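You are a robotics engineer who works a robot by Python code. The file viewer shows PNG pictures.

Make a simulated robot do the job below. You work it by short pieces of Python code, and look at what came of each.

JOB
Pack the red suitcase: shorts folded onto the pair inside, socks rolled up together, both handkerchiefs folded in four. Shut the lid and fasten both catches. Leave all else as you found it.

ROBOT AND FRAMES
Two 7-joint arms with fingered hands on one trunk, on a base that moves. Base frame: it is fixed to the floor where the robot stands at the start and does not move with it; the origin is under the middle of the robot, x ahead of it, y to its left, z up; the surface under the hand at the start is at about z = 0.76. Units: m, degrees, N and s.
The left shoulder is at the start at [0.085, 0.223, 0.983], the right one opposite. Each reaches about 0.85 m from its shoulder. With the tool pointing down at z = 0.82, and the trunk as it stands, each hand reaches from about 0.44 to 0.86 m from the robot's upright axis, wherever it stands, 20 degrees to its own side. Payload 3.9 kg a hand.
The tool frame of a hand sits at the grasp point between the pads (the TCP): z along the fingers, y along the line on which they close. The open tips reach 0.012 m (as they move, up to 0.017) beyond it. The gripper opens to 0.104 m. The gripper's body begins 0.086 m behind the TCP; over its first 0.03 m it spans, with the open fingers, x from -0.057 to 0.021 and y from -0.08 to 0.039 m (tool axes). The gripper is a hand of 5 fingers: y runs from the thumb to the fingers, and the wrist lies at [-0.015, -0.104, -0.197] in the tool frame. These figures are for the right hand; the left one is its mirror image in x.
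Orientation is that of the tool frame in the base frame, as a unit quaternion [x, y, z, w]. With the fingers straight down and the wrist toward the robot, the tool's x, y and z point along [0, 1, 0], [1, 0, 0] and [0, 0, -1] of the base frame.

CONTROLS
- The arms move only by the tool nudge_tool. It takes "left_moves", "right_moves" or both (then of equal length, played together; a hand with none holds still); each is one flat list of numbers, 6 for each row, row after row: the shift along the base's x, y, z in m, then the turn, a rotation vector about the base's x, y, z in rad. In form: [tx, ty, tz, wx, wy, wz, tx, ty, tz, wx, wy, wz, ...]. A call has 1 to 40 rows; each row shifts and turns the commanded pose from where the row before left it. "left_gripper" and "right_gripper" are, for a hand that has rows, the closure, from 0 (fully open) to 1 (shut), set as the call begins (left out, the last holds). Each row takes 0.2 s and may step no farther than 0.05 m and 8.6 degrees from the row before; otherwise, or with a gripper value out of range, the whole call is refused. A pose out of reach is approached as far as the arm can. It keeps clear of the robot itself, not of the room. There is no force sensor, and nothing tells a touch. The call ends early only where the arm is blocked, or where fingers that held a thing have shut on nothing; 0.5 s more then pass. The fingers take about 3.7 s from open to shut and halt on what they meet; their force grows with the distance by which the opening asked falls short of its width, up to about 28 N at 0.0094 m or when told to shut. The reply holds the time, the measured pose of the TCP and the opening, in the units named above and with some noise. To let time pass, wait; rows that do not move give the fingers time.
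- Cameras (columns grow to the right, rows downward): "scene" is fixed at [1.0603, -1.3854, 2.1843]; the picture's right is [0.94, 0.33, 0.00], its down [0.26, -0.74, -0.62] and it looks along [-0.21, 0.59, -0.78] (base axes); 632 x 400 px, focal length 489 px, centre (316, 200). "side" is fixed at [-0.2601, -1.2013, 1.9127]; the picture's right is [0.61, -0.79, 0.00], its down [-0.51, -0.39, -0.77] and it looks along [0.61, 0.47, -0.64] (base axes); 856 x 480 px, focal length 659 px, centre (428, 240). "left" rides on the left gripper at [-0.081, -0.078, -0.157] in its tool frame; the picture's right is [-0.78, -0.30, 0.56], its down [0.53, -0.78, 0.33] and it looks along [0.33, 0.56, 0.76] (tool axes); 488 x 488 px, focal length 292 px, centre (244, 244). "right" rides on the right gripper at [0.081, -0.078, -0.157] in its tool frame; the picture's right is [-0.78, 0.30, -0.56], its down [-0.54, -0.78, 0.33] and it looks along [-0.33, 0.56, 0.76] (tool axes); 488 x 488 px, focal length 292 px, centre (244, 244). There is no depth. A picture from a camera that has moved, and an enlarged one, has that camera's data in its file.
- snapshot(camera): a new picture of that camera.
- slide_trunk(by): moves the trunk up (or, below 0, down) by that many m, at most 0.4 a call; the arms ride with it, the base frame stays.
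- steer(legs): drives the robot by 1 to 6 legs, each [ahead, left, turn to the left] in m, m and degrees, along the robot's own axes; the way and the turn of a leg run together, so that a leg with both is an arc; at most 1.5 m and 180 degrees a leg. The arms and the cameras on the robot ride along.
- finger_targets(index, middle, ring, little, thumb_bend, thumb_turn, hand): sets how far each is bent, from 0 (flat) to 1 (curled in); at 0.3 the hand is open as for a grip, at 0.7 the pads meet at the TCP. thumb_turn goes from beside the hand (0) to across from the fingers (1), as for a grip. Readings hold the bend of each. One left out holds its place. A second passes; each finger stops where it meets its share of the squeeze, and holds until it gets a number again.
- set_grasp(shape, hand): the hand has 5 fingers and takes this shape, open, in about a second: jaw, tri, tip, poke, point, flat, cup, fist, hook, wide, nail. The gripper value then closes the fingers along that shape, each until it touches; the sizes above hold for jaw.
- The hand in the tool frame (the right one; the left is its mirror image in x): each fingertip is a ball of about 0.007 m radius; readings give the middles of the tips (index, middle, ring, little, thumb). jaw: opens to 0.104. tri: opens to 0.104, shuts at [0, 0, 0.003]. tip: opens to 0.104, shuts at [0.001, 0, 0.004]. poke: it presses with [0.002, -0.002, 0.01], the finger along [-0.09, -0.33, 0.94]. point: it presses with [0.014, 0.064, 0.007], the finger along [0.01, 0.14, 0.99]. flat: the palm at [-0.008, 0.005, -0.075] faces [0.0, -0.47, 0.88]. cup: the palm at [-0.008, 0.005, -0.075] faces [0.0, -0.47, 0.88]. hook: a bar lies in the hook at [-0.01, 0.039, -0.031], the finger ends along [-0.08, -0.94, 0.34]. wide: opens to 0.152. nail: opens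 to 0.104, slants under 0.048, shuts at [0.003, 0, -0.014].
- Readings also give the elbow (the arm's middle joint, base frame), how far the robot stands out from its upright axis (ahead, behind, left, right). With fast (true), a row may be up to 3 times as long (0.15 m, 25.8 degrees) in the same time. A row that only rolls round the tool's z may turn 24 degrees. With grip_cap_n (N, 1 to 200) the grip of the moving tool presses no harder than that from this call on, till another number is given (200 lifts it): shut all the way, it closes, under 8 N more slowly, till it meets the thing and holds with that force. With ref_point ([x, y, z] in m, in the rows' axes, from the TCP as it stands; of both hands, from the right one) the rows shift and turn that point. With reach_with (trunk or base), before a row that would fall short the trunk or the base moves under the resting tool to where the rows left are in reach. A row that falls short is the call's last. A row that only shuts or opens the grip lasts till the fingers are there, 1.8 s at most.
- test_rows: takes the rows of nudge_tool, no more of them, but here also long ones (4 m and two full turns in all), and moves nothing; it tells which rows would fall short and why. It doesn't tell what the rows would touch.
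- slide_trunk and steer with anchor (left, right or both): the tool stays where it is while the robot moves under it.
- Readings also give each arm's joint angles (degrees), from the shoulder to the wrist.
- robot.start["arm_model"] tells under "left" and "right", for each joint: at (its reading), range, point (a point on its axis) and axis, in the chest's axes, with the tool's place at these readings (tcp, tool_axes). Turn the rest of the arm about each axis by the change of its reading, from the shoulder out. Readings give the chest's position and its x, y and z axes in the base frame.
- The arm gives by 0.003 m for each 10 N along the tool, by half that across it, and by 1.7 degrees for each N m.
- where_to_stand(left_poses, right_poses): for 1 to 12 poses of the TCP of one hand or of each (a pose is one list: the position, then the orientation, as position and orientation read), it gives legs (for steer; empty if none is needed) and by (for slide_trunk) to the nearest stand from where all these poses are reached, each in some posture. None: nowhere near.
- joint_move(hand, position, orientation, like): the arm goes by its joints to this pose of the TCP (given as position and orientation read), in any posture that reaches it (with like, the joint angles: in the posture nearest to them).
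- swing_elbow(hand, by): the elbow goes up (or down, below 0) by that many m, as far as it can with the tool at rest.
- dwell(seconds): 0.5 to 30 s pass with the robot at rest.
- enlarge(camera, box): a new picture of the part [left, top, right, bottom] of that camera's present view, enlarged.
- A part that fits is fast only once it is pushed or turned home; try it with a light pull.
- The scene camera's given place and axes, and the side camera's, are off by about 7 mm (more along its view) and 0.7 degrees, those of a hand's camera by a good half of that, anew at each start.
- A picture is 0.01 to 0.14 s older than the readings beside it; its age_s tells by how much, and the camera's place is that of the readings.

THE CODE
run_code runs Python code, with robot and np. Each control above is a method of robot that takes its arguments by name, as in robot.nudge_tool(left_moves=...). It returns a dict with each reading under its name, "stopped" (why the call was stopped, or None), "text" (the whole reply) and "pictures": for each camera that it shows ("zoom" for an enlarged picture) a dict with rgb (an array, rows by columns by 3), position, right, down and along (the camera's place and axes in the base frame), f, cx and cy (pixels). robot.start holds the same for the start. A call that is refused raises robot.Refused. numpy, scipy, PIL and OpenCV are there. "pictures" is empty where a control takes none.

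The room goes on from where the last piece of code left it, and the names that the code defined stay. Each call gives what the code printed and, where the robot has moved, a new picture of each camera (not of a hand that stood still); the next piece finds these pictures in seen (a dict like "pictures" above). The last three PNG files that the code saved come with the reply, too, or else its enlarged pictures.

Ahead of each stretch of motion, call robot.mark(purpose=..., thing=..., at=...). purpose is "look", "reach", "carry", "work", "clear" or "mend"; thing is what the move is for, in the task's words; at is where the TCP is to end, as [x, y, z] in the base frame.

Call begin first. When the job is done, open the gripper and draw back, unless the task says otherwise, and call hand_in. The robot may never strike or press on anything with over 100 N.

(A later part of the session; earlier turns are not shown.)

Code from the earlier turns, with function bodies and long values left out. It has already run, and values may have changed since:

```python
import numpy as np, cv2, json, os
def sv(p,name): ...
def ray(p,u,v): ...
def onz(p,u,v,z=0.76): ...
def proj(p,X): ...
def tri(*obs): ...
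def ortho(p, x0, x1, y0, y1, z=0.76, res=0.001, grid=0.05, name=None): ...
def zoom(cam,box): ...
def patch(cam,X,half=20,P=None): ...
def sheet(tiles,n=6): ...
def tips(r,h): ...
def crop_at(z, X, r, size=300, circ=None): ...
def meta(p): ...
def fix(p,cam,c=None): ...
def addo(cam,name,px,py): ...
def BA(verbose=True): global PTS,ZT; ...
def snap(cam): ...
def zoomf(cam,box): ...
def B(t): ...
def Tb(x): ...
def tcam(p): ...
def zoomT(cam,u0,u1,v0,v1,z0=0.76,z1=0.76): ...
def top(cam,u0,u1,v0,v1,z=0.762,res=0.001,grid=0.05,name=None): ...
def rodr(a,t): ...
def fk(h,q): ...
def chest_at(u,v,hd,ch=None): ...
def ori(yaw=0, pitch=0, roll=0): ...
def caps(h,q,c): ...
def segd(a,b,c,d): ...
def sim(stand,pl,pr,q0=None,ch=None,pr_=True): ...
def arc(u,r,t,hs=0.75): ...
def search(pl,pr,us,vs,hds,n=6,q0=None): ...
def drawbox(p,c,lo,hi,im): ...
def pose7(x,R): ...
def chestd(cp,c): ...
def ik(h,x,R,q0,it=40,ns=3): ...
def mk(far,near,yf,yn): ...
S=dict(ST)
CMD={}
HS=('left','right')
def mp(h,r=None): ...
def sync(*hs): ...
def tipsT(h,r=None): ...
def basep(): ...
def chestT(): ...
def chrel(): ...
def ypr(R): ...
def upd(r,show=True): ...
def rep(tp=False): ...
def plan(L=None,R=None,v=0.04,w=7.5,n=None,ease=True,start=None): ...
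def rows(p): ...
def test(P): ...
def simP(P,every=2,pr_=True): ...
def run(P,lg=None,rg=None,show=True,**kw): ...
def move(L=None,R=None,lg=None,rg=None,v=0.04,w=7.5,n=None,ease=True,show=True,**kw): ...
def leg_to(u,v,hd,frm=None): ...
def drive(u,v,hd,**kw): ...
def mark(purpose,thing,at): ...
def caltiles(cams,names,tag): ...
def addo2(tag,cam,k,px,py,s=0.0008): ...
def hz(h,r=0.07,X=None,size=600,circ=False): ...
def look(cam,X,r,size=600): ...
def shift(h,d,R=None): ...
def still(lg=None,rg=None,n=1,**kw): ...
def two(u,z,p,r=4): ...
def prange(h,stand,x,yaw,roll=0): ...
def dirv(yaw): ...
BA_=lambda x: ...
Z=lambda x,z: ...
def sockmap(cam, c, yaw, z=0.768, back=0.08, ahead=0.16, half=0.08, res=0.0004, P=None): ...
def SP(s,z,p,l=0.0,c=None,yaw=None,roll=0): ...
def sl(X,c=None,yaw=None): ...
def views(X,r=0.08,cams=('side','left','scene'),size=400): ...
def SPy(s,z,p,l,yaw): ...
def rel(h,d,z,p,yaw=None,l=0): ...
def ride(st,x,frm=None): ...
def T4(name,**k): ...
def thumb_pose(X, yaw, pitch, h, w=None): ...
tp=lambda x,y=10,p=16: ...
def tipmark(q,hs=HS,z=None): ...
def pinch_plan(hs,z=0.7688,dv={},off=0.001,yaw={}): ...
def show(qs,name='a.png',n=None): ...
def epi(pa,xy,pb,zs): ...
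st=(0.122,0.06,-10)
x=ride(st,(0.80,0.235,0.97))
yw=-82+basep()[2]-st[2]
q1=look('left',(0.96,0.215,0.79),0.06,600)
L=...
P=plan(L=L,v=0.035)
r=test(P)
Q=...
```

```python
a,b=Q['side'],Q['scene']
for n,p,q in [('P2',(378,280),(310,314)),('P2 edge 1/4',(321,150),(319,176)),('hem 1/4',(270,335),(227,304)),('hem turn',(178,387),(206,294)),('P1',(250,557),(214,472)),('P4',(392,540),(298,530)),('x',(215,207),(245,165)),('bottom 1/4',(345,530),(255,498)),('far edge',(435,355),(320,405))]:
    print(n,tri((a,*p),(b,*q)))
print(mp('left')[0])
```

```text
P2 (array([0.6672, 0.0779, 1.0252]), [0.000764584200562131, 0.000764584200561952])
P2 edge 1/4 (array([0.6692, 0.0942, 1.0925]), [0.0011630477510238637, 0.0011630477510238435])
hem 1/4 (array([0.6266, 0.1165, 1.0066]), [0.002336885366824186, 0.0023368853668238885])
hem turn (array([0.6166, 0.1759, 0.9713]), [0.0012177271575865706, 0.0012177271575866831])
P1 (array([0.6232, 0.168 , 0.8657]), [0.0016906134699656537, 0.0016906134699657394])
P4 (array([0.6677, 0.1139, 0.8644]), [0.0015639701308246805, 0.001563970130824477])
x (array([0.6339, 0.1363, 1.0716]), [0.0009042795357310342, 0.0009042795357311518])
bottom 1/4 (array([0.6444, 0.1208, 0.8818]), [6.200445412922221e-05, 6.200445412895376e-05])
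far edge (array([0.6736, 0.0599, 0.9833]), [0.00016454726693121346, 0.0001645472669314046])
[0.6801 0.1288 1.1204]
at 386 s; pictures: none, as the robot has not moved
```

```python
Rg=ori(11,0,72);G=np.array([0.596,0.076,1.02])
L=[(np.array([0.66,0.11,1.11]),ori(-55,38,0)),(np.array([0.64,0.09,1.10]),ori(-70,38,0))]
R=[(np.array([0.52,-0.17,1.01]),ori(-10,3,40)),(G-0.085*Rg[:,2],Rg)]
P=plan(L,R,v=0.03);r=test(P);print(simP(P,pr_=False))
P2_=plan(L=[L[-1]],R=[(G,Rg)],v=0.02,start={'left':L[-1],'right':R[-1]})
w,q=sim(basep(),P['left'][::2]+P2_['left'],P['right'][::2]+P2_['right'],q0={h:S[h+'_joint angles'] for h in HS},ch=chrel(),pr_=True)
```

```text
every row is in reach
left fingertips at the last pose, as now bent (base frame): [[0.581, 0.268, 1.1], [0.592, 0.284, 1.097], [0.606, 0.294, 1.099], [0.614, 0.308, 1.112], [0.583, 0.279, 1.095]]
right fingertips at the last pose, as now bent (base frame): [[0.603, 0.195, 1.05], [0.606, 0.191, 1.034], [0.61, 0.183, 1.02], [0.62, 0.169, 1.009], [0.56, 0.168, 1.044]]
[np.float64(1.651949613090656e-06), np.float64(0.08848803796486493), np.float64(0.14868751454074866)]
0 L [126  55 -71 116  68 -60  47] 0.000 R [ 128   88  -68  142  -98  107 -110] 0.000 arms 0.330 upper-upper chest 0.149 elz 1.07 1.01
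1 L [125  56 -70 115  73 -56  42] 0.000 R [ 128   86  -68  138  -92   98 -108] 0.000 arms 0.328 cam-cam chest 0.149 elz 1.06 1.01
2 L [123  57 -69 114  79 -51  34] 0.000 R [ 126   84  -69  134  -87   85 -108] 0.000 arms 0.329 cam-cam chest 0.152 elz 1.06 1.01
3 L [121  57 -68 112  87 -48  25] 0.000 R [ 123   81  -70  130  -83   70 -109] 0.000 arms 0.330 upper-upper chest 0.157 elz 1.05 1.02
4 L [119  57 -67 111  94 -46  17] 0.000 R [ 119   75  -72  126  -79   57 -110] 0.000 arms 0.268 fing-fing chest 0.162 elz 1.05 1.02
5 L [118  56 -66 110 100 -45   9] 0.000 R [ 115   67  -73  120  -74   48 -112] 0.000 arms 0.202 fing-fing chest 0.167 elz 1.04 1.02
6 L [116  55 -64 108 106 -45   2] 0.000 R [ 109   58  -72  114  -68   40 -117] 0.000 arms 0.136 fing-fing chest 0.172 elz 1.04 1.01
7 L [114  55 -63 107 110 -46  -3] 0.000 R [ 105   50  -70  108  -62   35 -123] 0.000 arms 0.088 fing-fing chest 0.176 elz 1.03 0.99
8 L [114  55 -63 107 110 -46  -3] 0.000 R [ 105   50  -70  108  -62   35 -123] 0.000 arms 0.088 fing-fing chest 0.176 elz 1.03 0.99
9 L [114  55 -63 107 110 -46  -3] 0.000 R [ 105   49  -71  108  -63   34 -121] 0.000 arms 0.083 fing-fing chest 0.176 elz 1.03 1.00
10 L [114  55 -63 107 110 -46  -3] 0.000 R [ 106   48  -74  110  -67   32 -117] 0.000 arms 0.074 fing-fing chest 0.176 elz 1.03 1.00
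11 L [114  55 -63 107 110 -46  -3] 0.000 R [ 107   47  -76  111  -70   29 -113] 0.000 arms 0.067 fing-fing chest 0.176 elz 1.03 1.00
12 L [114  55 -63 107 110 -46  -3] 0.000 R [ 109   45  -79  112  -74   26 -109] 0.000 arms 0.061 fing-fing chest 0.176 elz 1.03 1.01
13 L [114  55 -63 107 110 -46  -3] 0.000 R [ 110   44  -81  113  -79   24 -103] 0.000 arms 0.058 fing-fing chest 0.176 elz 1.03 1.02
14 L [114  55 -63 107 110 -46  -3] 0.000 R [ 111   43  -83  114  -82   23 -100] 0.000 arms 0.057 fing-fing chest 0.176 elz 1.03 1.02
at 389 s; pictures: scene, side
```

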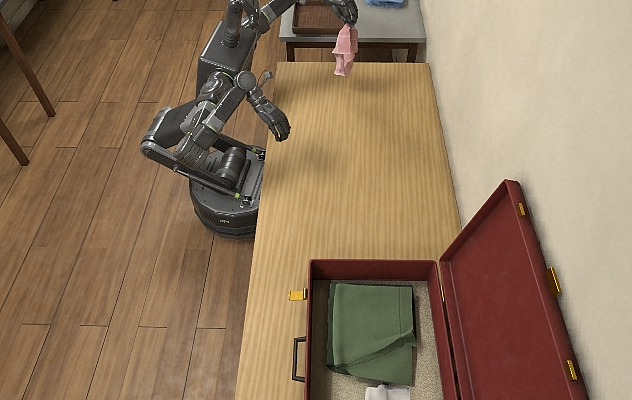

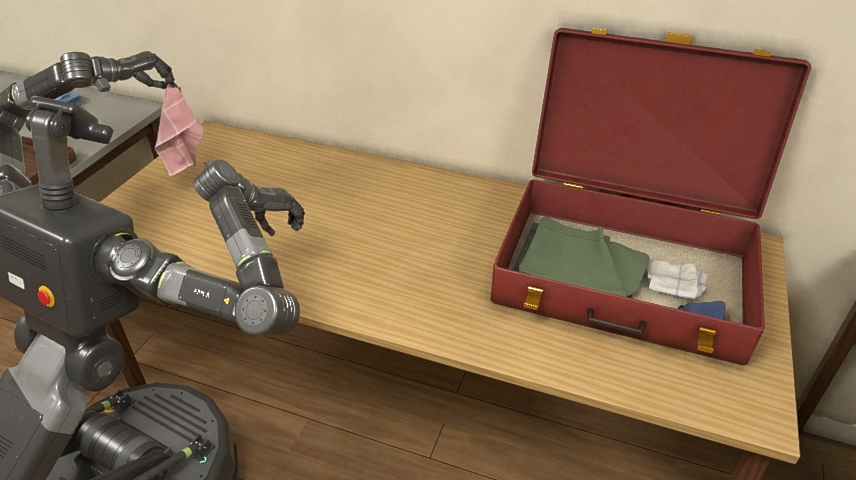

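```python
mark('reach','pink handkerchief corner',G)
run(P,rg=0.64)
X=(0.60,0.07,1.02)
Q={c:look(c,X,0.09,600) for c in('side','scene','right','left')};show(list(Q.values()),'a.png',2)
```

```text
t=392.7 base [ 0.115  0.091 -9.2  ] trunk [-0.121, 0.27]
  left [0.6401 0.0894 1.1008] [-70.2  37.8   0.3] err [ 0.1 -0.6  0.8] w 0.0 q [114  54 -62 107 110 -47  -2] bend [0.69, 0.72, 0.72, 0.72, 0.7, 1.0]
  right [ 0.6108 -0.006   1.0454] [11.   0.  72.1] err [-0.7 -2.7 -0.9] w 0.0378 q [ 104   51  -69  108  -62   36 -122] bend [0.55, 0.55, 0.56, 0.56, 0.55, 1.0]
at 393 s; pictures: scene, right, left, side, a.png
```

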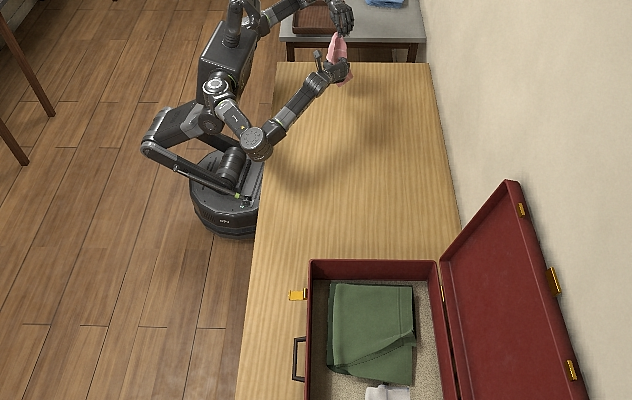

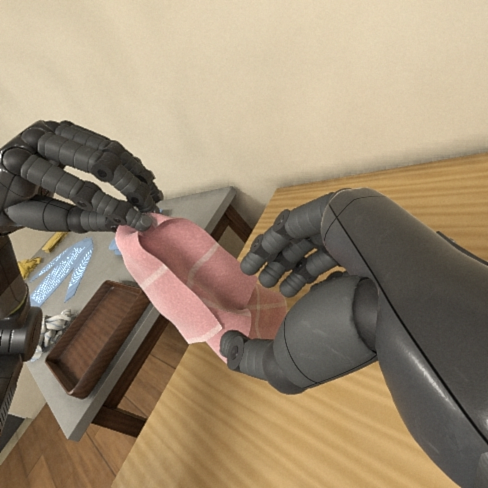

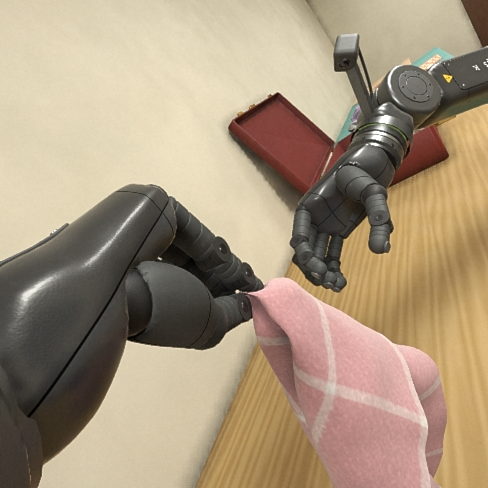

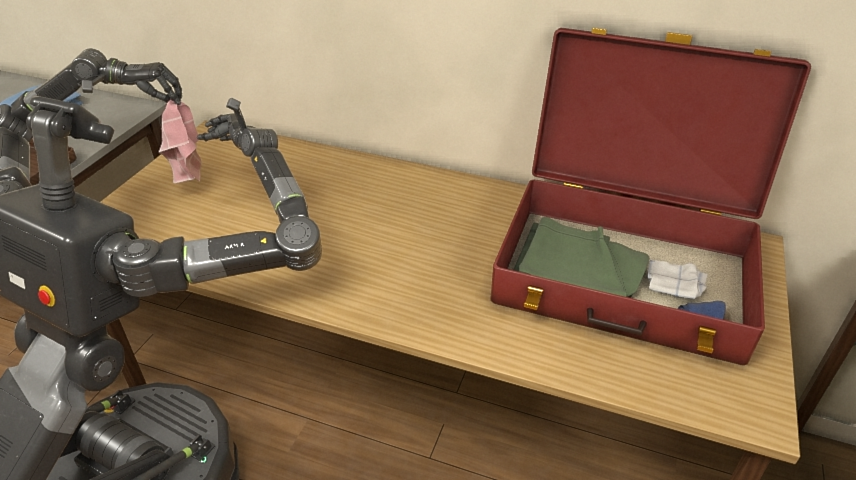

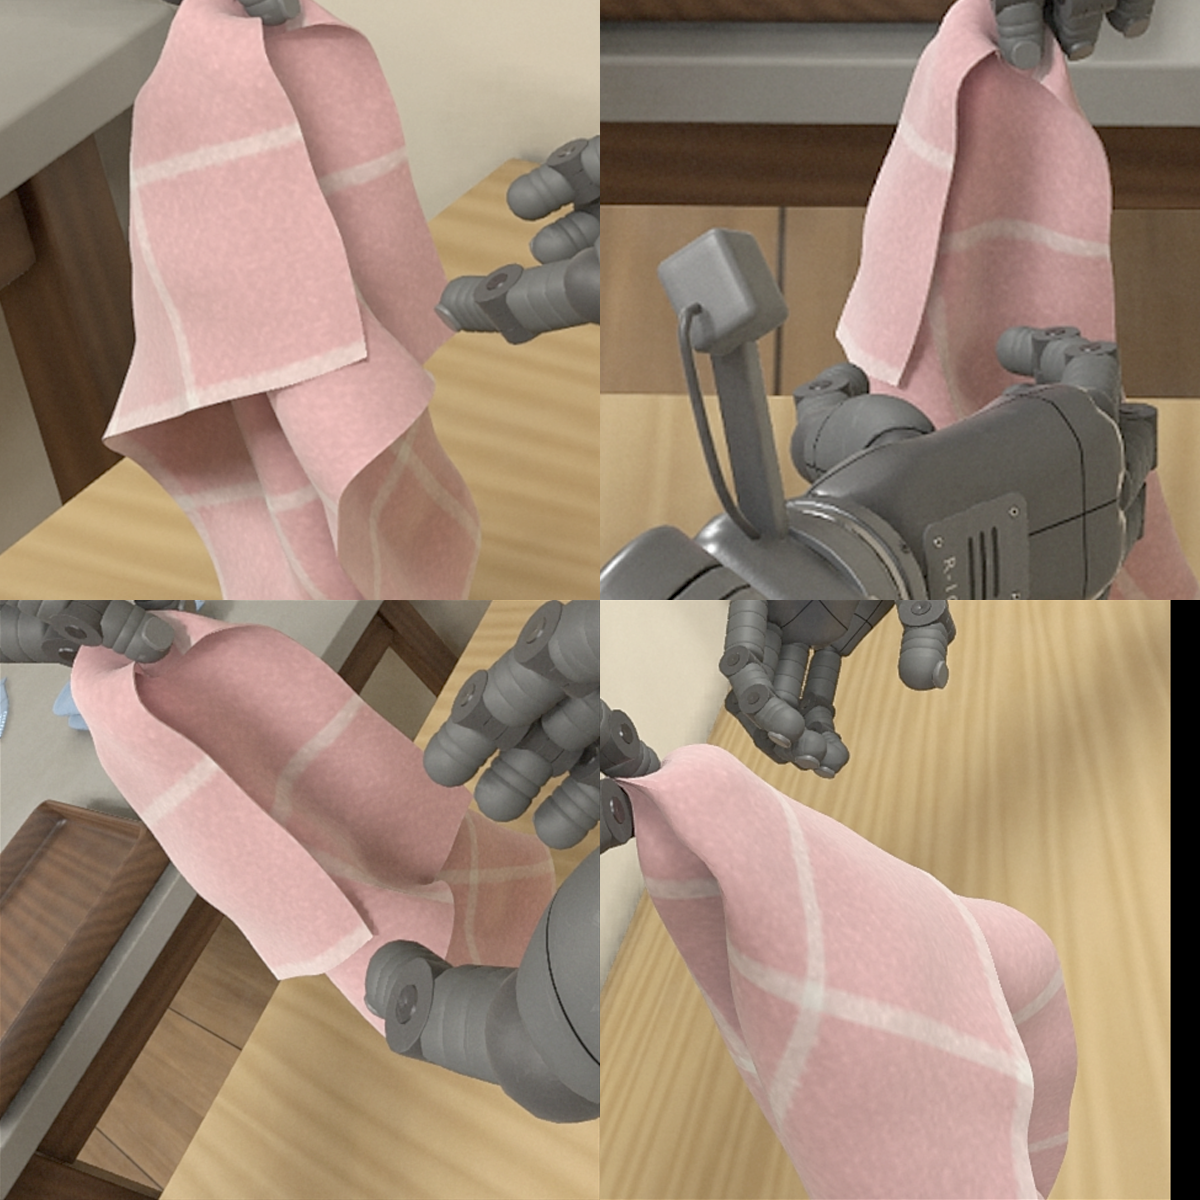

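```python
print('P2',tri((Q['side'],366,357),(Q['scene'],298,387),(Q['right'],372,336)))
print('1/4',tri((Q['side'],299,132),(Q['scene'],352,165),(Q['right'],218,170)))
print('hem1/4',tri((Q['side'],192,405),(Q['right'],279,378)))
Q2={c:look(c,X,0.09,600) for c in('side','right')}
for o in epi(Q['side'],(433,380),Q['right'],(0.95,0.96,0.97,0.98,0.99,1.0)): print(o)
for o in epi(Q['side'],(380,325),Q['right'],(0.97,0.98,0.99,1.0)): print(o)
show([Q['side'],Q['right'],Q2['side'],Q2['right']],'a.png',2)
```

```text
P2 (array([0.6   , 0.0508, 1.004 ]), [0.0002713158389948688, 0.0009672123728093821, 0.0007049649957225287])
1/4 (array([0.6146, 0.0669, 1.0687]), [0.0008607913036088167, 0.0003372221491023736, 0.0005279204324185505])
hem1/4 (array([0.5814, 0.1044, 0.9866]), [0.00034140577486292076, 0.00034140577486305076])
(0.95, array([0.668, 0.089, 0.95 ]), array([474., 224.]))
(0.96, array([0.654, 0.077, 0.96 ]), array([468., 243.]))
(0.97, array([0.641, 0.065, 0.97 ]), array([461., 266.]))
(0.98, array([0.628, 0.053, 0.98 ]), array([454., 291.]))
(0.99, array([0.615, 0.041, 0.99 ]), array([445., 321.]))
(1.0, array([0.601, 0.029, 1.   ]), array([435., 356.]))
(0.97, array([0.663, 0.101, 0.97 ]), array([420., 203.]))
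(0.98, array([0.65 , 0.088, 0.98 ]), array([412., 222.]))
(0.99, array([0.636, 0.076, 0.99 ]), array([401., 244.]))
(1.0, array([0.623, 0.063, 1.   ]), array([390., 269.]))
at 393 s; pictures: a.png
```

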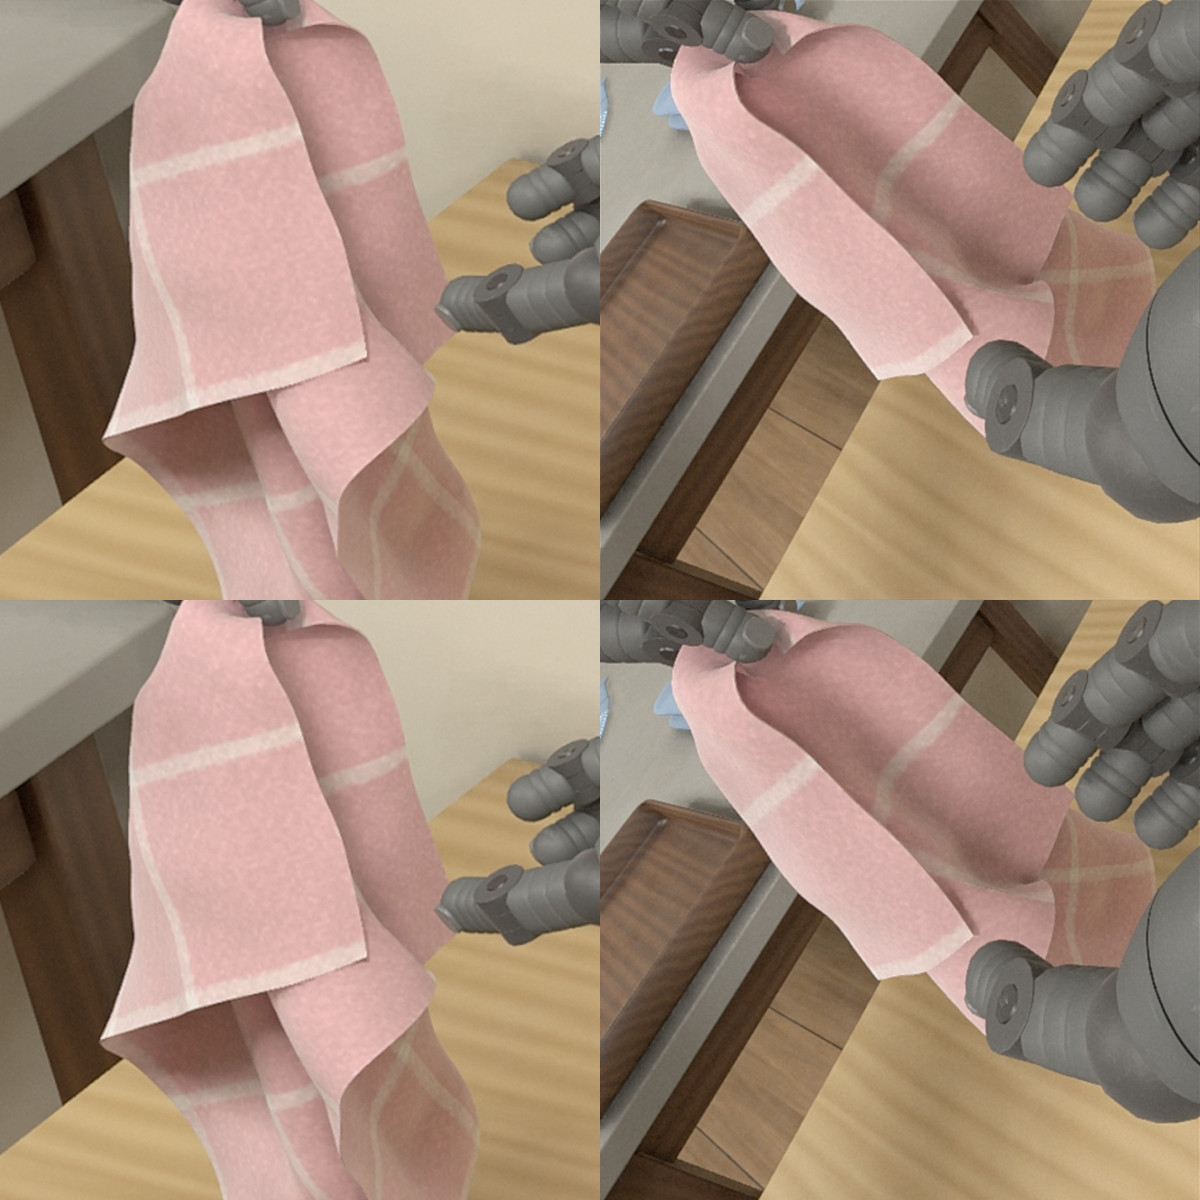

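```python
def nrm(a): a=np.array(a,float);return a/np.linalg.norm(a)
def corner_pose(C,A,Bp,h,d1=0.018,d2=0.016):
    e1=nrm(np.array(A)-C);e2=nrm(np.array(Bp)-C);z=nrm(e2-0.5*(e1@e2)*e1);x=nrm(e1-(e1@z)*z)
    if h=='left': x=-x
    return np.array(C)+d1*e1+d2*e2,np.c_[x,np.cross(z,x),z]
G,Rg=corner_pose(np.array([0.600,0.0508,1.004]),(0.6146,0.0669,1.0687),(0.5814,0.1044,0.9866),'right');print(G,ypr(Rg))
G=G-0.003*Rg[:,1]
P=plan(R=[(G-0.04*Rg[:,2],Rg),(G,Rg)],v=0.015,w=5);r=test(P);print(simP(P,pr_=False))
mark('reach','pink handkerchief corner',G)
if r['text'].startswith('every'):
    run(P,rg=0.77)
    show([look(c,G,0.06,600) for c in('side','right','scene')],'a.png',3)
```

```text
[0.5988 0.0695 1.0164] [ 14.2 -15.6  76. ]
every row is in reach
right fingertips at the last pose, as now bent (base frame): [[0.567, 0.261, 1.014], [0.566, 0.255, 0.998], [0.567, 0.246, 0.984], [0.574, 0.232, 0.971], [0.524, 0.231, 1.023]]
[np.float64(2.75658556999512e-12), np.float64(0.06546550401664761), np.float64(0.16994702434884262)]
t=394.8 base [ 0.115  0.091 -9.2  ] trunk [-0.121, 0.27]
  left [0.6402 0.0896 1.1008] [-70.2  37.8   0.3] err [ 0.2 -0.4  0.8] w 0.0 q [114  54 -62 107 110 -47  -2] bend [0.69, 0.72, 0.72, 0.72, 0.7, 1.0]
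  right [0.5949 0.0665 1.016 ] [ 14.3 -15.7  76.1] err [-1.1 -2.3 -1.2] w 0.0246 q [ 107   42  -76  109  -66   36 -104] bend [0.61, 0.61, 0.61, 0.61, 0.6, 1.0]
at 395 s; pictures: scene, right, side, a.png
```

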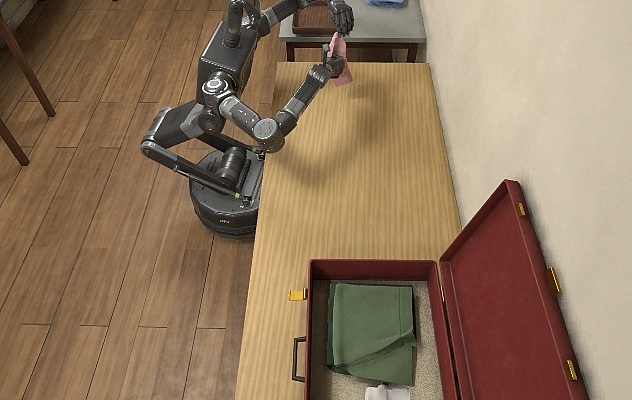

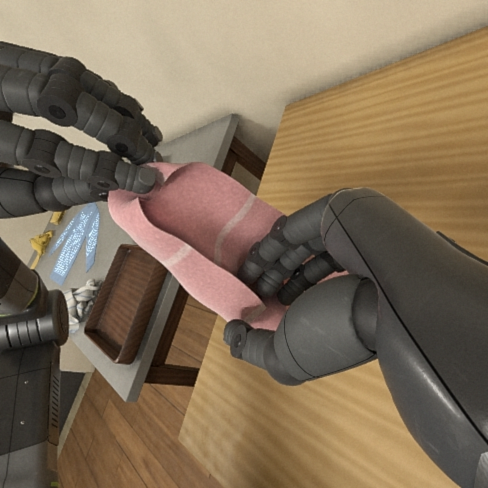

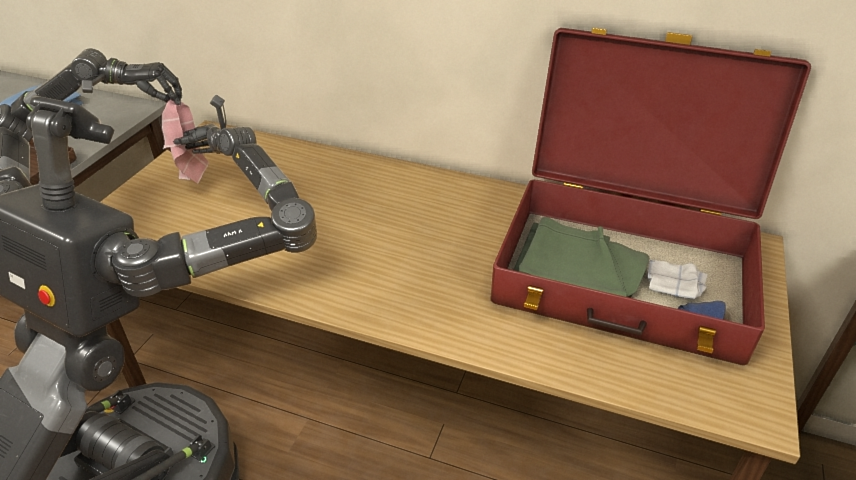

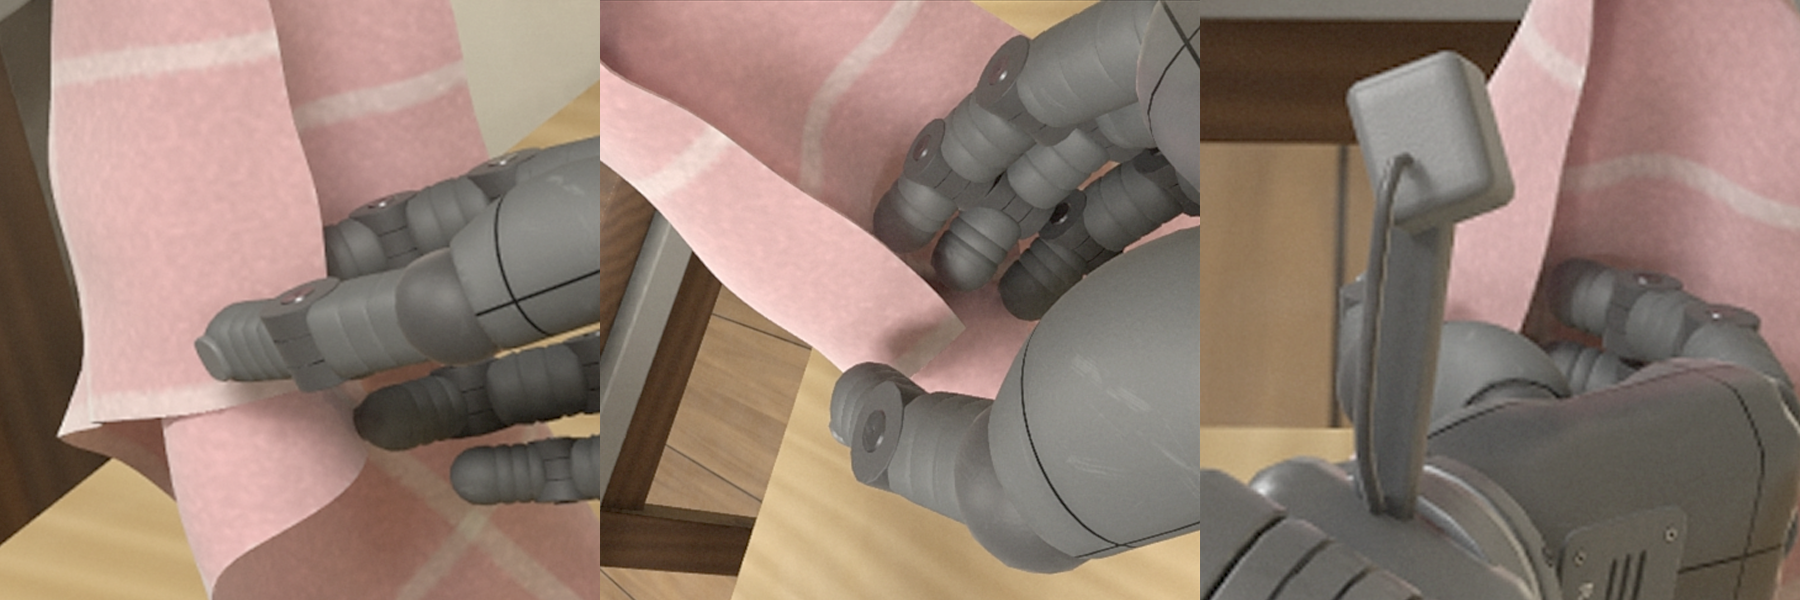

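```python
still(rg=1)
q1=look('right',mp('right')[0],0.05,600)
R=[(np.array([0.607,0.02,1.045]),ori(8,0,58)),(np.array([0.63,-0.008,1.105]),ori(0,28,28))]
P=plan(R=R,v=0.02,w=7);r=test(P);print(simP(P,pr_=False))
mark('work','pink handkerchief (spread it)',R[-1][0])
if r['text'].startswith('every') and simP(P,pr_=False)[1]>0.015:
    run(P)
    X=(0.63,0.05,1.0)
    show([q1]+[look(c,X,0.17,600) for c in('side','scene')],'a.png',3)
```

```text
t=398.3 base [ 0.115  0.091 -9.2  ] trunk [-0.121, 0.27]
  left [0.6402 0.0897 1.1008] [-70.2  37.8   0.3] err [ 0.2 -0.3  0.8] w 0.0 q [114  54 -62 107 110 -47  -2] bend [0.69, 0.72, 0.72, 0.72, 0.7, 1.0]
  right [0.595  0.0664 1.016 ] [ 14.2 -15.7  76. ] err [-1.  -2.4 -1.2] w 0.0 q [ 107   42  -76  109  -66   36 -104] bend [0.69, 0.72, 0.72, 0.72, 0.7, 1.0]
every row is in reach
right fingertips at the last pose, as now bent (base frame): [[0.605, 0.189, 1.105], [0.61, 0.174, 1.095], [0.616, 0.158, 1.093], [0.621, 0.139, 1.097], [0.603, 0.18, 1.102]]
[np.float64(1.0518717861481664e-12), np.float64(0.06520562890254619), np.float64(0.12386307741761626)]
t=401.0 base [ 0.115  0.091 -9.2  ] trunk [-0.121, 0.27]
  left [0.6402 0.0897 1.1007] [-70.2  37.8   0.3] err [ 0.2 -0.3  0.7] w 0.0 q [114  54 -62 107 110 -47  -2] bend [0.69, 0.72, 0.72, 0.72, 0.7, 1.0]
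  right [ 0.6294 -0.01    1.1038] [-0.2 28.  28.2] err [-0.6 -2.  -1.2] w 0.0 q [ 137   43  -84  116 -111   56  -96] bend [0.68, 0.71, 0.72, 0.72, 0.7, 1.0]
at 401 s; pictures: scene, right, side, a.png
```

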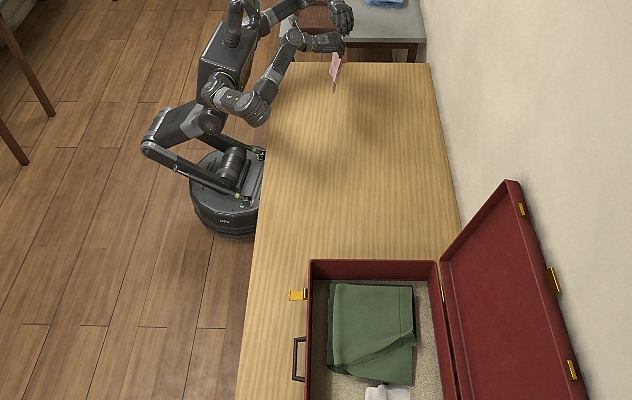

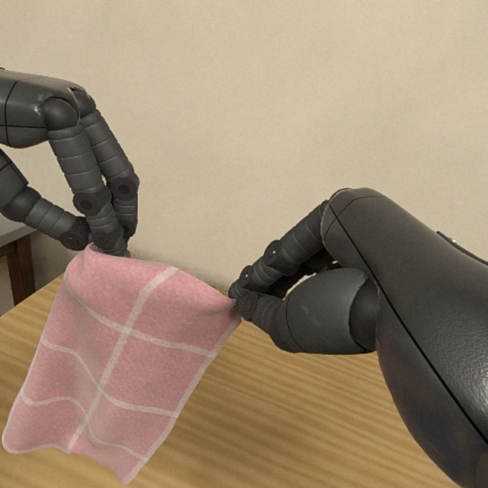

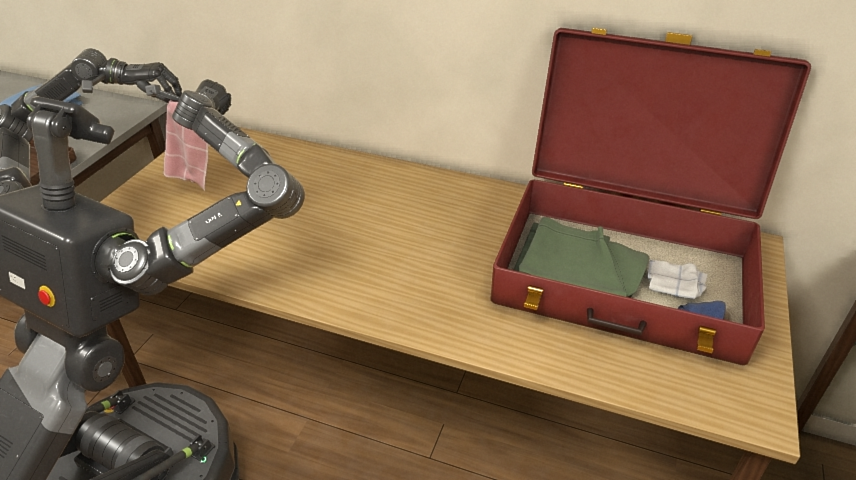

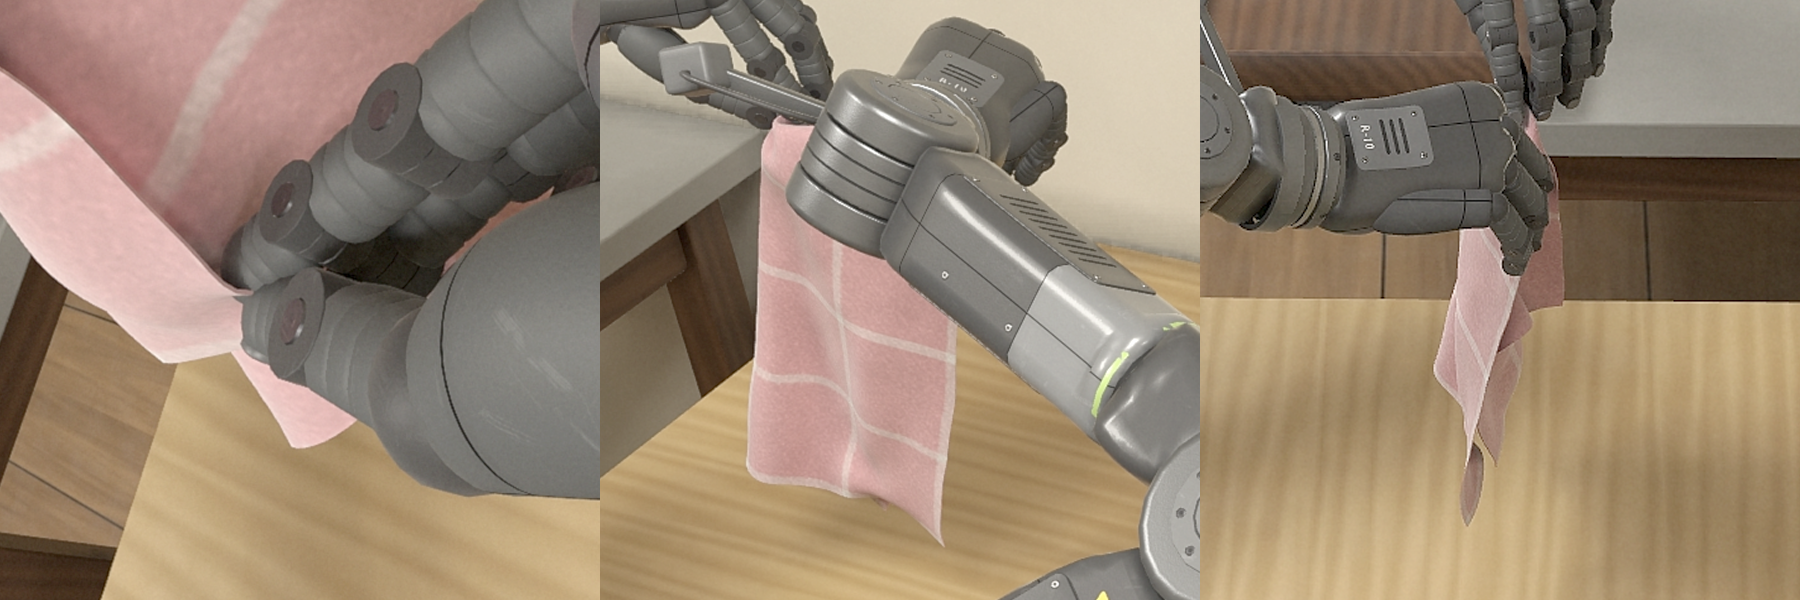

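```python
P=plan(L=[(np.array([0.638,0.093,1.095]),ori(-22,30,-18))],v=0.02,w=7.5);r=test(P);print(simP(P,pr_=False))
st0={'left':P['left'][-1],'right':CMD['right']}
PB=plan(L=[(np.array([0.628,0.125,1.11]),ori(-18,26,-28)),(np.array([0.62,0.20,1.04]),ori(-10,12,-52)),(np.array([0.62,0.19,0.94]),ori(-5,0,-72))],v=0.03,start=st0)
print(sim(basep(),P['left']+PB['left'],None,q0={h:S[h+'_joint angles'] for h in HS},ch=chrel(),pr_=False))
if r['text'].startswith('every') and simP(P,pr_=False)[1]>0.015:
    run(P,show=False)
    mark('clear','pink handkerchief',PB['left'][-1][0])
    try: still(lg=0.72)
    except RuntimeError: pass
    run(plan(L=[(np.array([0.628,0.125,1.11]),ori(-18,26,-28)),(np.array([0.62,0.20,1.04]),ori(-10,12,-52)),(np.array([0.62,0.19,0.94]),ori(-5,0,-72))],v=0.03))
    X=(0.63,0.01,0.95)
    Q={c:look(c,X,0.18,600) for c in('side','scene')};Q['left']=tcam(snap('left'));Q['right']=tcam(snap('right'));show(list(Q.values()),'a.png',2)
```

```text
every row is in reach
left fingertips at the last pose, as now bent (base frame): [[0.583, 0.271, 1.096], [0.583, 0.289, 1.09], [0.587, 0.305, 1.087], [0.587, 0.324, 1.095], [0.578, 0.281, 1.091]]
[np.float64(1.0263540317076865e-11), np.float64(0.07036695837790274), np.float64(0.11928507385258261)]
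([np.float64(1.6606131613497937e-06), np.float64(0.06965293214898863), np.float64(0.11861118910059668)], {'left': array([ 97.3021,  86.2288, -82.1196, 127.5973, 111.9947, -16.0467,  55.9652]), 'right': [137.0, 43.0, -83.9, 116.5, -110.7, 56.3, -95.8]})
t=406.7 base [ 0.115  0.091 -9.2  ] trunk [-0.121, 0.27]
  left [0.6377 0.0917 1.0958] [-21.8  29.9 -18.1] err [-0.3 -1.3  0.8] w 0.0294 q [130  52 -74 121  72 -64  69] bend [0.59, 0.59, 0.59, 0.58, 0.59, 1.0]
  right [ 0.6293 -0.0101  1.1038] [-0.2 27.9 28.3] err [-0.7 -2.1 -1.2] w 0.0 q [ 137   43  -84  116 -111   56  -96] bend [0.68, 0.71, 0.72, 0.72, 0.7, 1.0]
t=409.8 base [ 0.115  0.091 -9.2  ] trunk [-0.121, 0.27]
  left [0.62   0.1883 0.9413] [ -5.   -0.2 -71.9] err [ 0.  -1.7  1.3] w 0.0294 q [ 95  86 -79 128 110 -16  58] bend [0.59, 0.59, 0.59, 0.58, 0.59, 1.0]
  right [ 0.6295 -0.0094  1.1038] [-0.2 27.9 28.3] err [-0.5 -1.4 -1.2] w 0.0 q [ 137   43  -84  116 -111   56  -96] bend [0.68, 0.71, 0.72, 0.72, 0.7, 1.0]
at 410 s; pictures: scene, left, side, a.png
```

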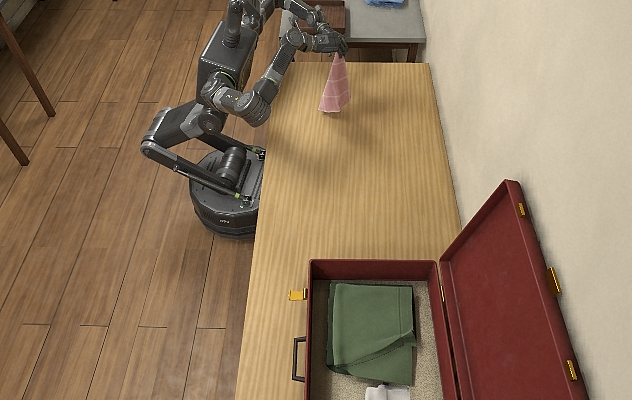

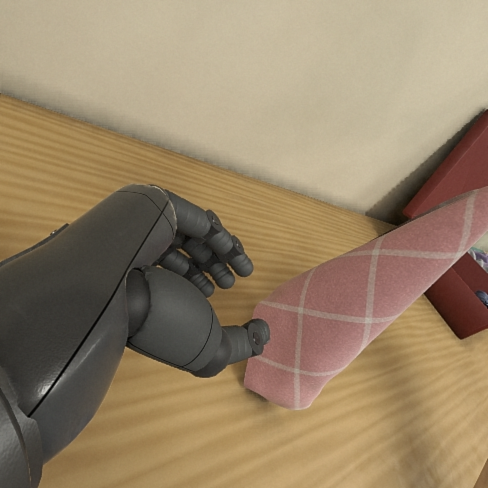

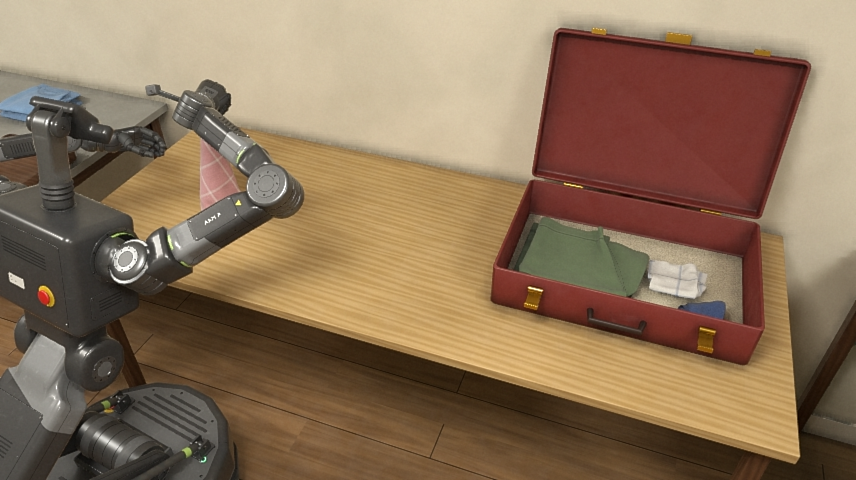

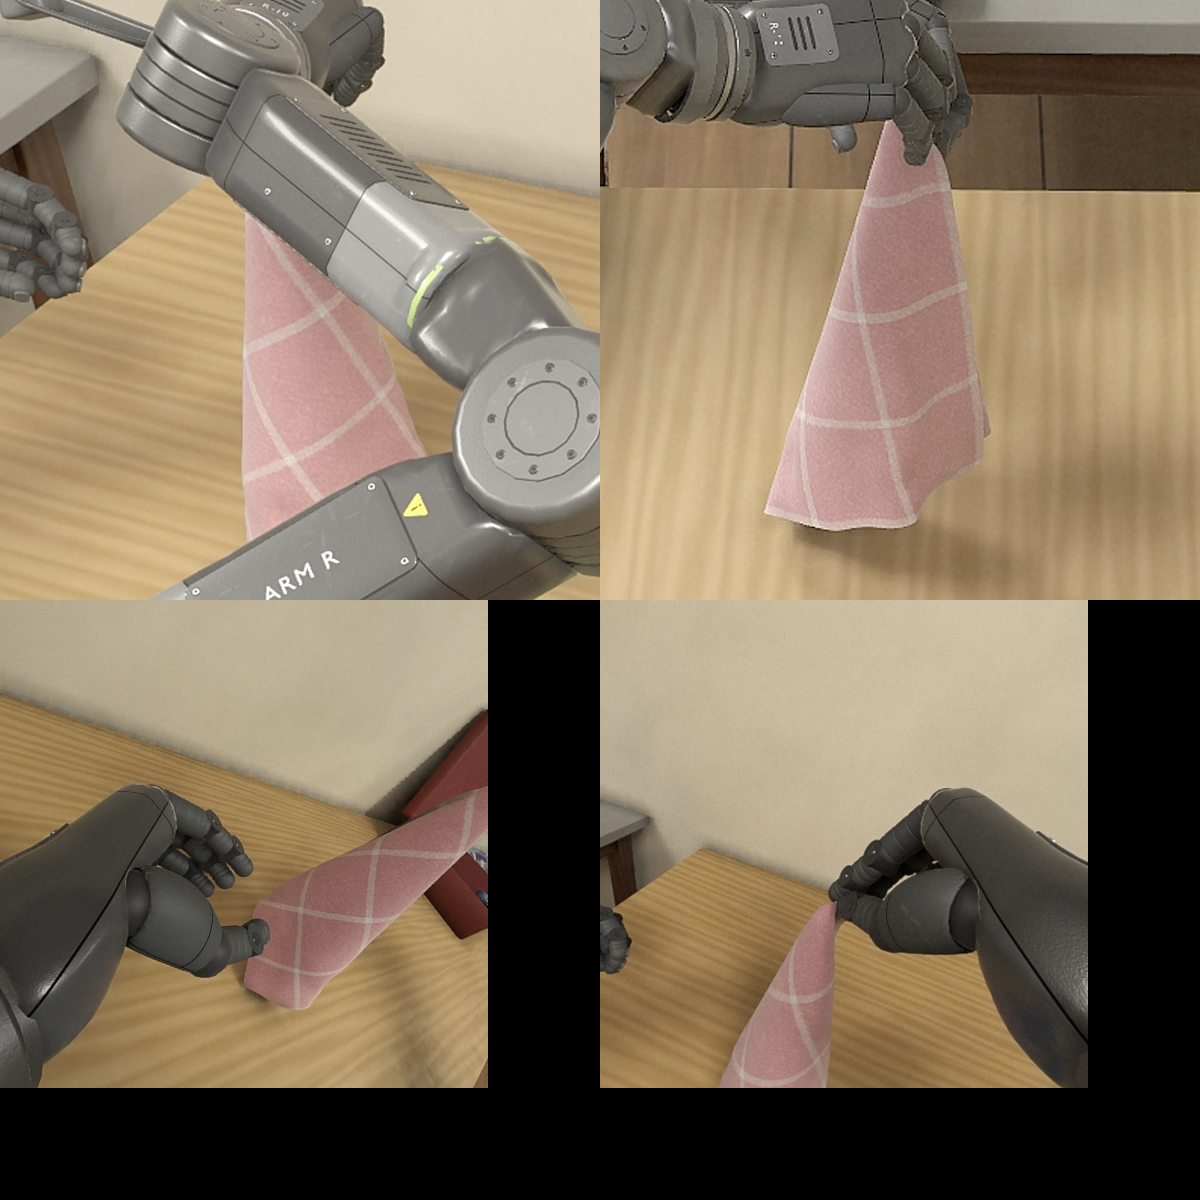

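```python
q0={h:S[h+'_joint angles'] for h in HS}
print([ (j['range']) for j in robot.start['arm_model']['right']['joints']] if 'joints' in robot.start['arm_model']['right'] else robot.start['arm_model']['right'].keys())
for x in [(0.55,0.03,1.11),(0.50,0.08,1.11),(0.58,-0.03,1.11)]:
  for yw,p,ro in[(45,28,28),(60,28,28),(75,28,28),(60,40,20),(75,45,20),(90,45,20),(60,20,45),(75,25,45)]:
    P=plan(R=[(np.array(x),ori(yw,p,ro))],v=0.03)
    w,q=sim(basep(),None,P['right'],q0=q0,ch=chrel(),pr_=False);print(x,yw,p,ro,np.round(w,3),np.round(q['right']).astype(int))
```

```text
dict_keys(['at', 'range', 'point', 'axis', 'slides', 'tcp', 'tool_axes'])
(0.55, 0.03, 1.11) 45 28 28 [0.    0.214 0.109] [ 119   43  -65  107  -61   49 -160]
(0.55, 0.03, 1.11) 60 28 28 [0.    0.21  0.121] [  97   23  -33   96  -69   78 -169]
(0.55, 0.03, 1.11) 75 28 28 [0.026 0.21  0.124] [  91  -19   14   86 -101  113 -170]
(0.55, 0.03, 1.11) 60 40 20 [0.    0.214 0.113] [  86   17  -19  106  -84   78 -170]
(0.55, 0.03, 1.11) 75 45 20 [0.059 0.199 0.12 ] [  78  -11    6  100  -93  106 -170]
(0.55, 0.03, 1.11) 90 45 20 [0.072 0.192 0.124] [  85  -15   10   95  -86  113 -170]
(0.55, 0.03, 1.11) 60 20 45 [0.    0.203 0.124] [  98   20  -36   84  -58   83 -166]
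(0.55, 0.03, 1.11) 75 25 45 [0.    0.198 0.124] [  92   -6   -4   72  -77  112 -170]
(0.5, 0.08, 1.11) 45 28 28 [0.    0.197 0.052] [ 126   41  -70  116  -68   42 -145]
(0.5, 0.08, 1.11) 60 28 28 [0.    0.193 0.088] [ 110   32  -53  106  -60   57 -164]
(0.5, 0.08, 1.11) 75 28 28 [0.    0.189 0.108] [  93    7  -24   95  -72   88 -169]
(0.5, 0.08, 1.11) 60 40 20 [0.    0.198 0.071] [ 110   39  -56  116  -67   41 -165]
(0.5, 0.08, 1.11) 75 45 20 [0.015 0.194 0.099] [  79  -12   -3  109  -94   99 -170]
(0.5, 0.08, 1.11) 90 45 20 [0.04  0.184 0.112] [  82  -21    5  101  -89  110 -170]
(0.5, 0.08, 1.11) 60 20 45 [0.    0.185 0.114] [ 104   25  -49   97  -51   67 -162]
(0.5, 0.08, 1.11) 75 25 45 [0.    0.181 0.121] [  91    4  -25   86  -63   91 -166]
(0.58, -0.03, 1.11) 45 28 28 [0.    0.236 0.124] [ 107   42  -50   99  -62   63 -168]
(0.58, -0.03, 1.11) 60 28 28 [0.01  0.236 0.124] [  90    1    2   88  -93  112 -170]
(0.58, -0.03, 1.11) 75 28 28 [0.042 0.236 0.124] [  92    1    0   83  -82  113 -170]
(0.58, -0.03, 1.11) 60 40 20 [0.036 0.236 0.124] [  81    6    1  100  -93   99 -170]
(0.58, -0.03, 1.11) 75 45 20 [0.104 0.227 0.124] [  84   -6   13   93  -88  113 -170]
(0.58, -0.03, 1.11) 90 45 20 [0.104 0.231 0.124] [  86   -7   13   90  -80  113 -170]
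(0.58, -0.03, 1.11) 60 20 45 [0.    0.236 0.124] [  95   15  -20   74  -67  100 -169]
(0.58, -0.03, 1.11) 75 25 45 [0.024 0.236 0.124] [  93    2   -5   69  -71  113 -170]
at 410 s; pictures: none, as the robot has not moved
```

```python
R=[(np.array([0.53,0.07,1.125]),ori(52,28,28))]
L=[(np.array([0.66,0.20,0.93]),ori(-32,0,-72))]
P=plan(L,R,v=0.02,w=5);r=test(P);print(simP(P,pr_=False))
mark('reach','pink handkerchief corner',(0.56,0.11,0.91))
if r['text'].startswith('every'):
    run(P);upd(robot.dwell(seconds=1.0),False)
    X=(0.55,0.09,0.93)
    Q={c:look(c,X,0.15,600) for c in('side','scene','left')};Q['right']=tcam(snap('right'));show(list(Q.values()),'a.png',2)
```

```text
every row is in reach
left fingertips at the last pose, as now bent (base frame): [[0.589, 0.377, 0.935], [0.591, 0.383, 0.919], [0.593, 0.39, 0.905], [0.599, 0.406, 0.895], [0.547, 0.391, 0.93]]
right fingertips at the last pose, as now bent (base frame): [[0.478, 0.23, 1.125], [0.493, 0.227, 1.117], [0.509, 0.221, 1.113], [0.527, 0.213, 1.116], [0.484, 0.223, 1.121]]
[np.float64(1.6003796956526485e-06), np.float64(0.22779397152595507), np.float64(0.09443289509288175)]
t=413.0 base [ 0.115  0.091 -9.2  ] trunk [-0.121, 0.27]
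  left [0.66   0.1986 0.9308] [-31.8  -0.  -72.1] err [-0.  -1.4  0.8] w 0.0294 q [ 89  69 -71  95 153 -52   6] bend [0.59, 0.59, 0.59, 0.58, 0.59, 1.0]
  right [0.529  0.0684 1.1238] [52.2 28.  28.3] err [-1.  -1.6 -1.2] w 0.0 q [ 120   37  -64  105  -57   50 -163] bend [0.7, 0.7, 0.72, 0.72, 0.7, 1.0]
at 414 s; pictures: scene, right, left, side, a.png
```

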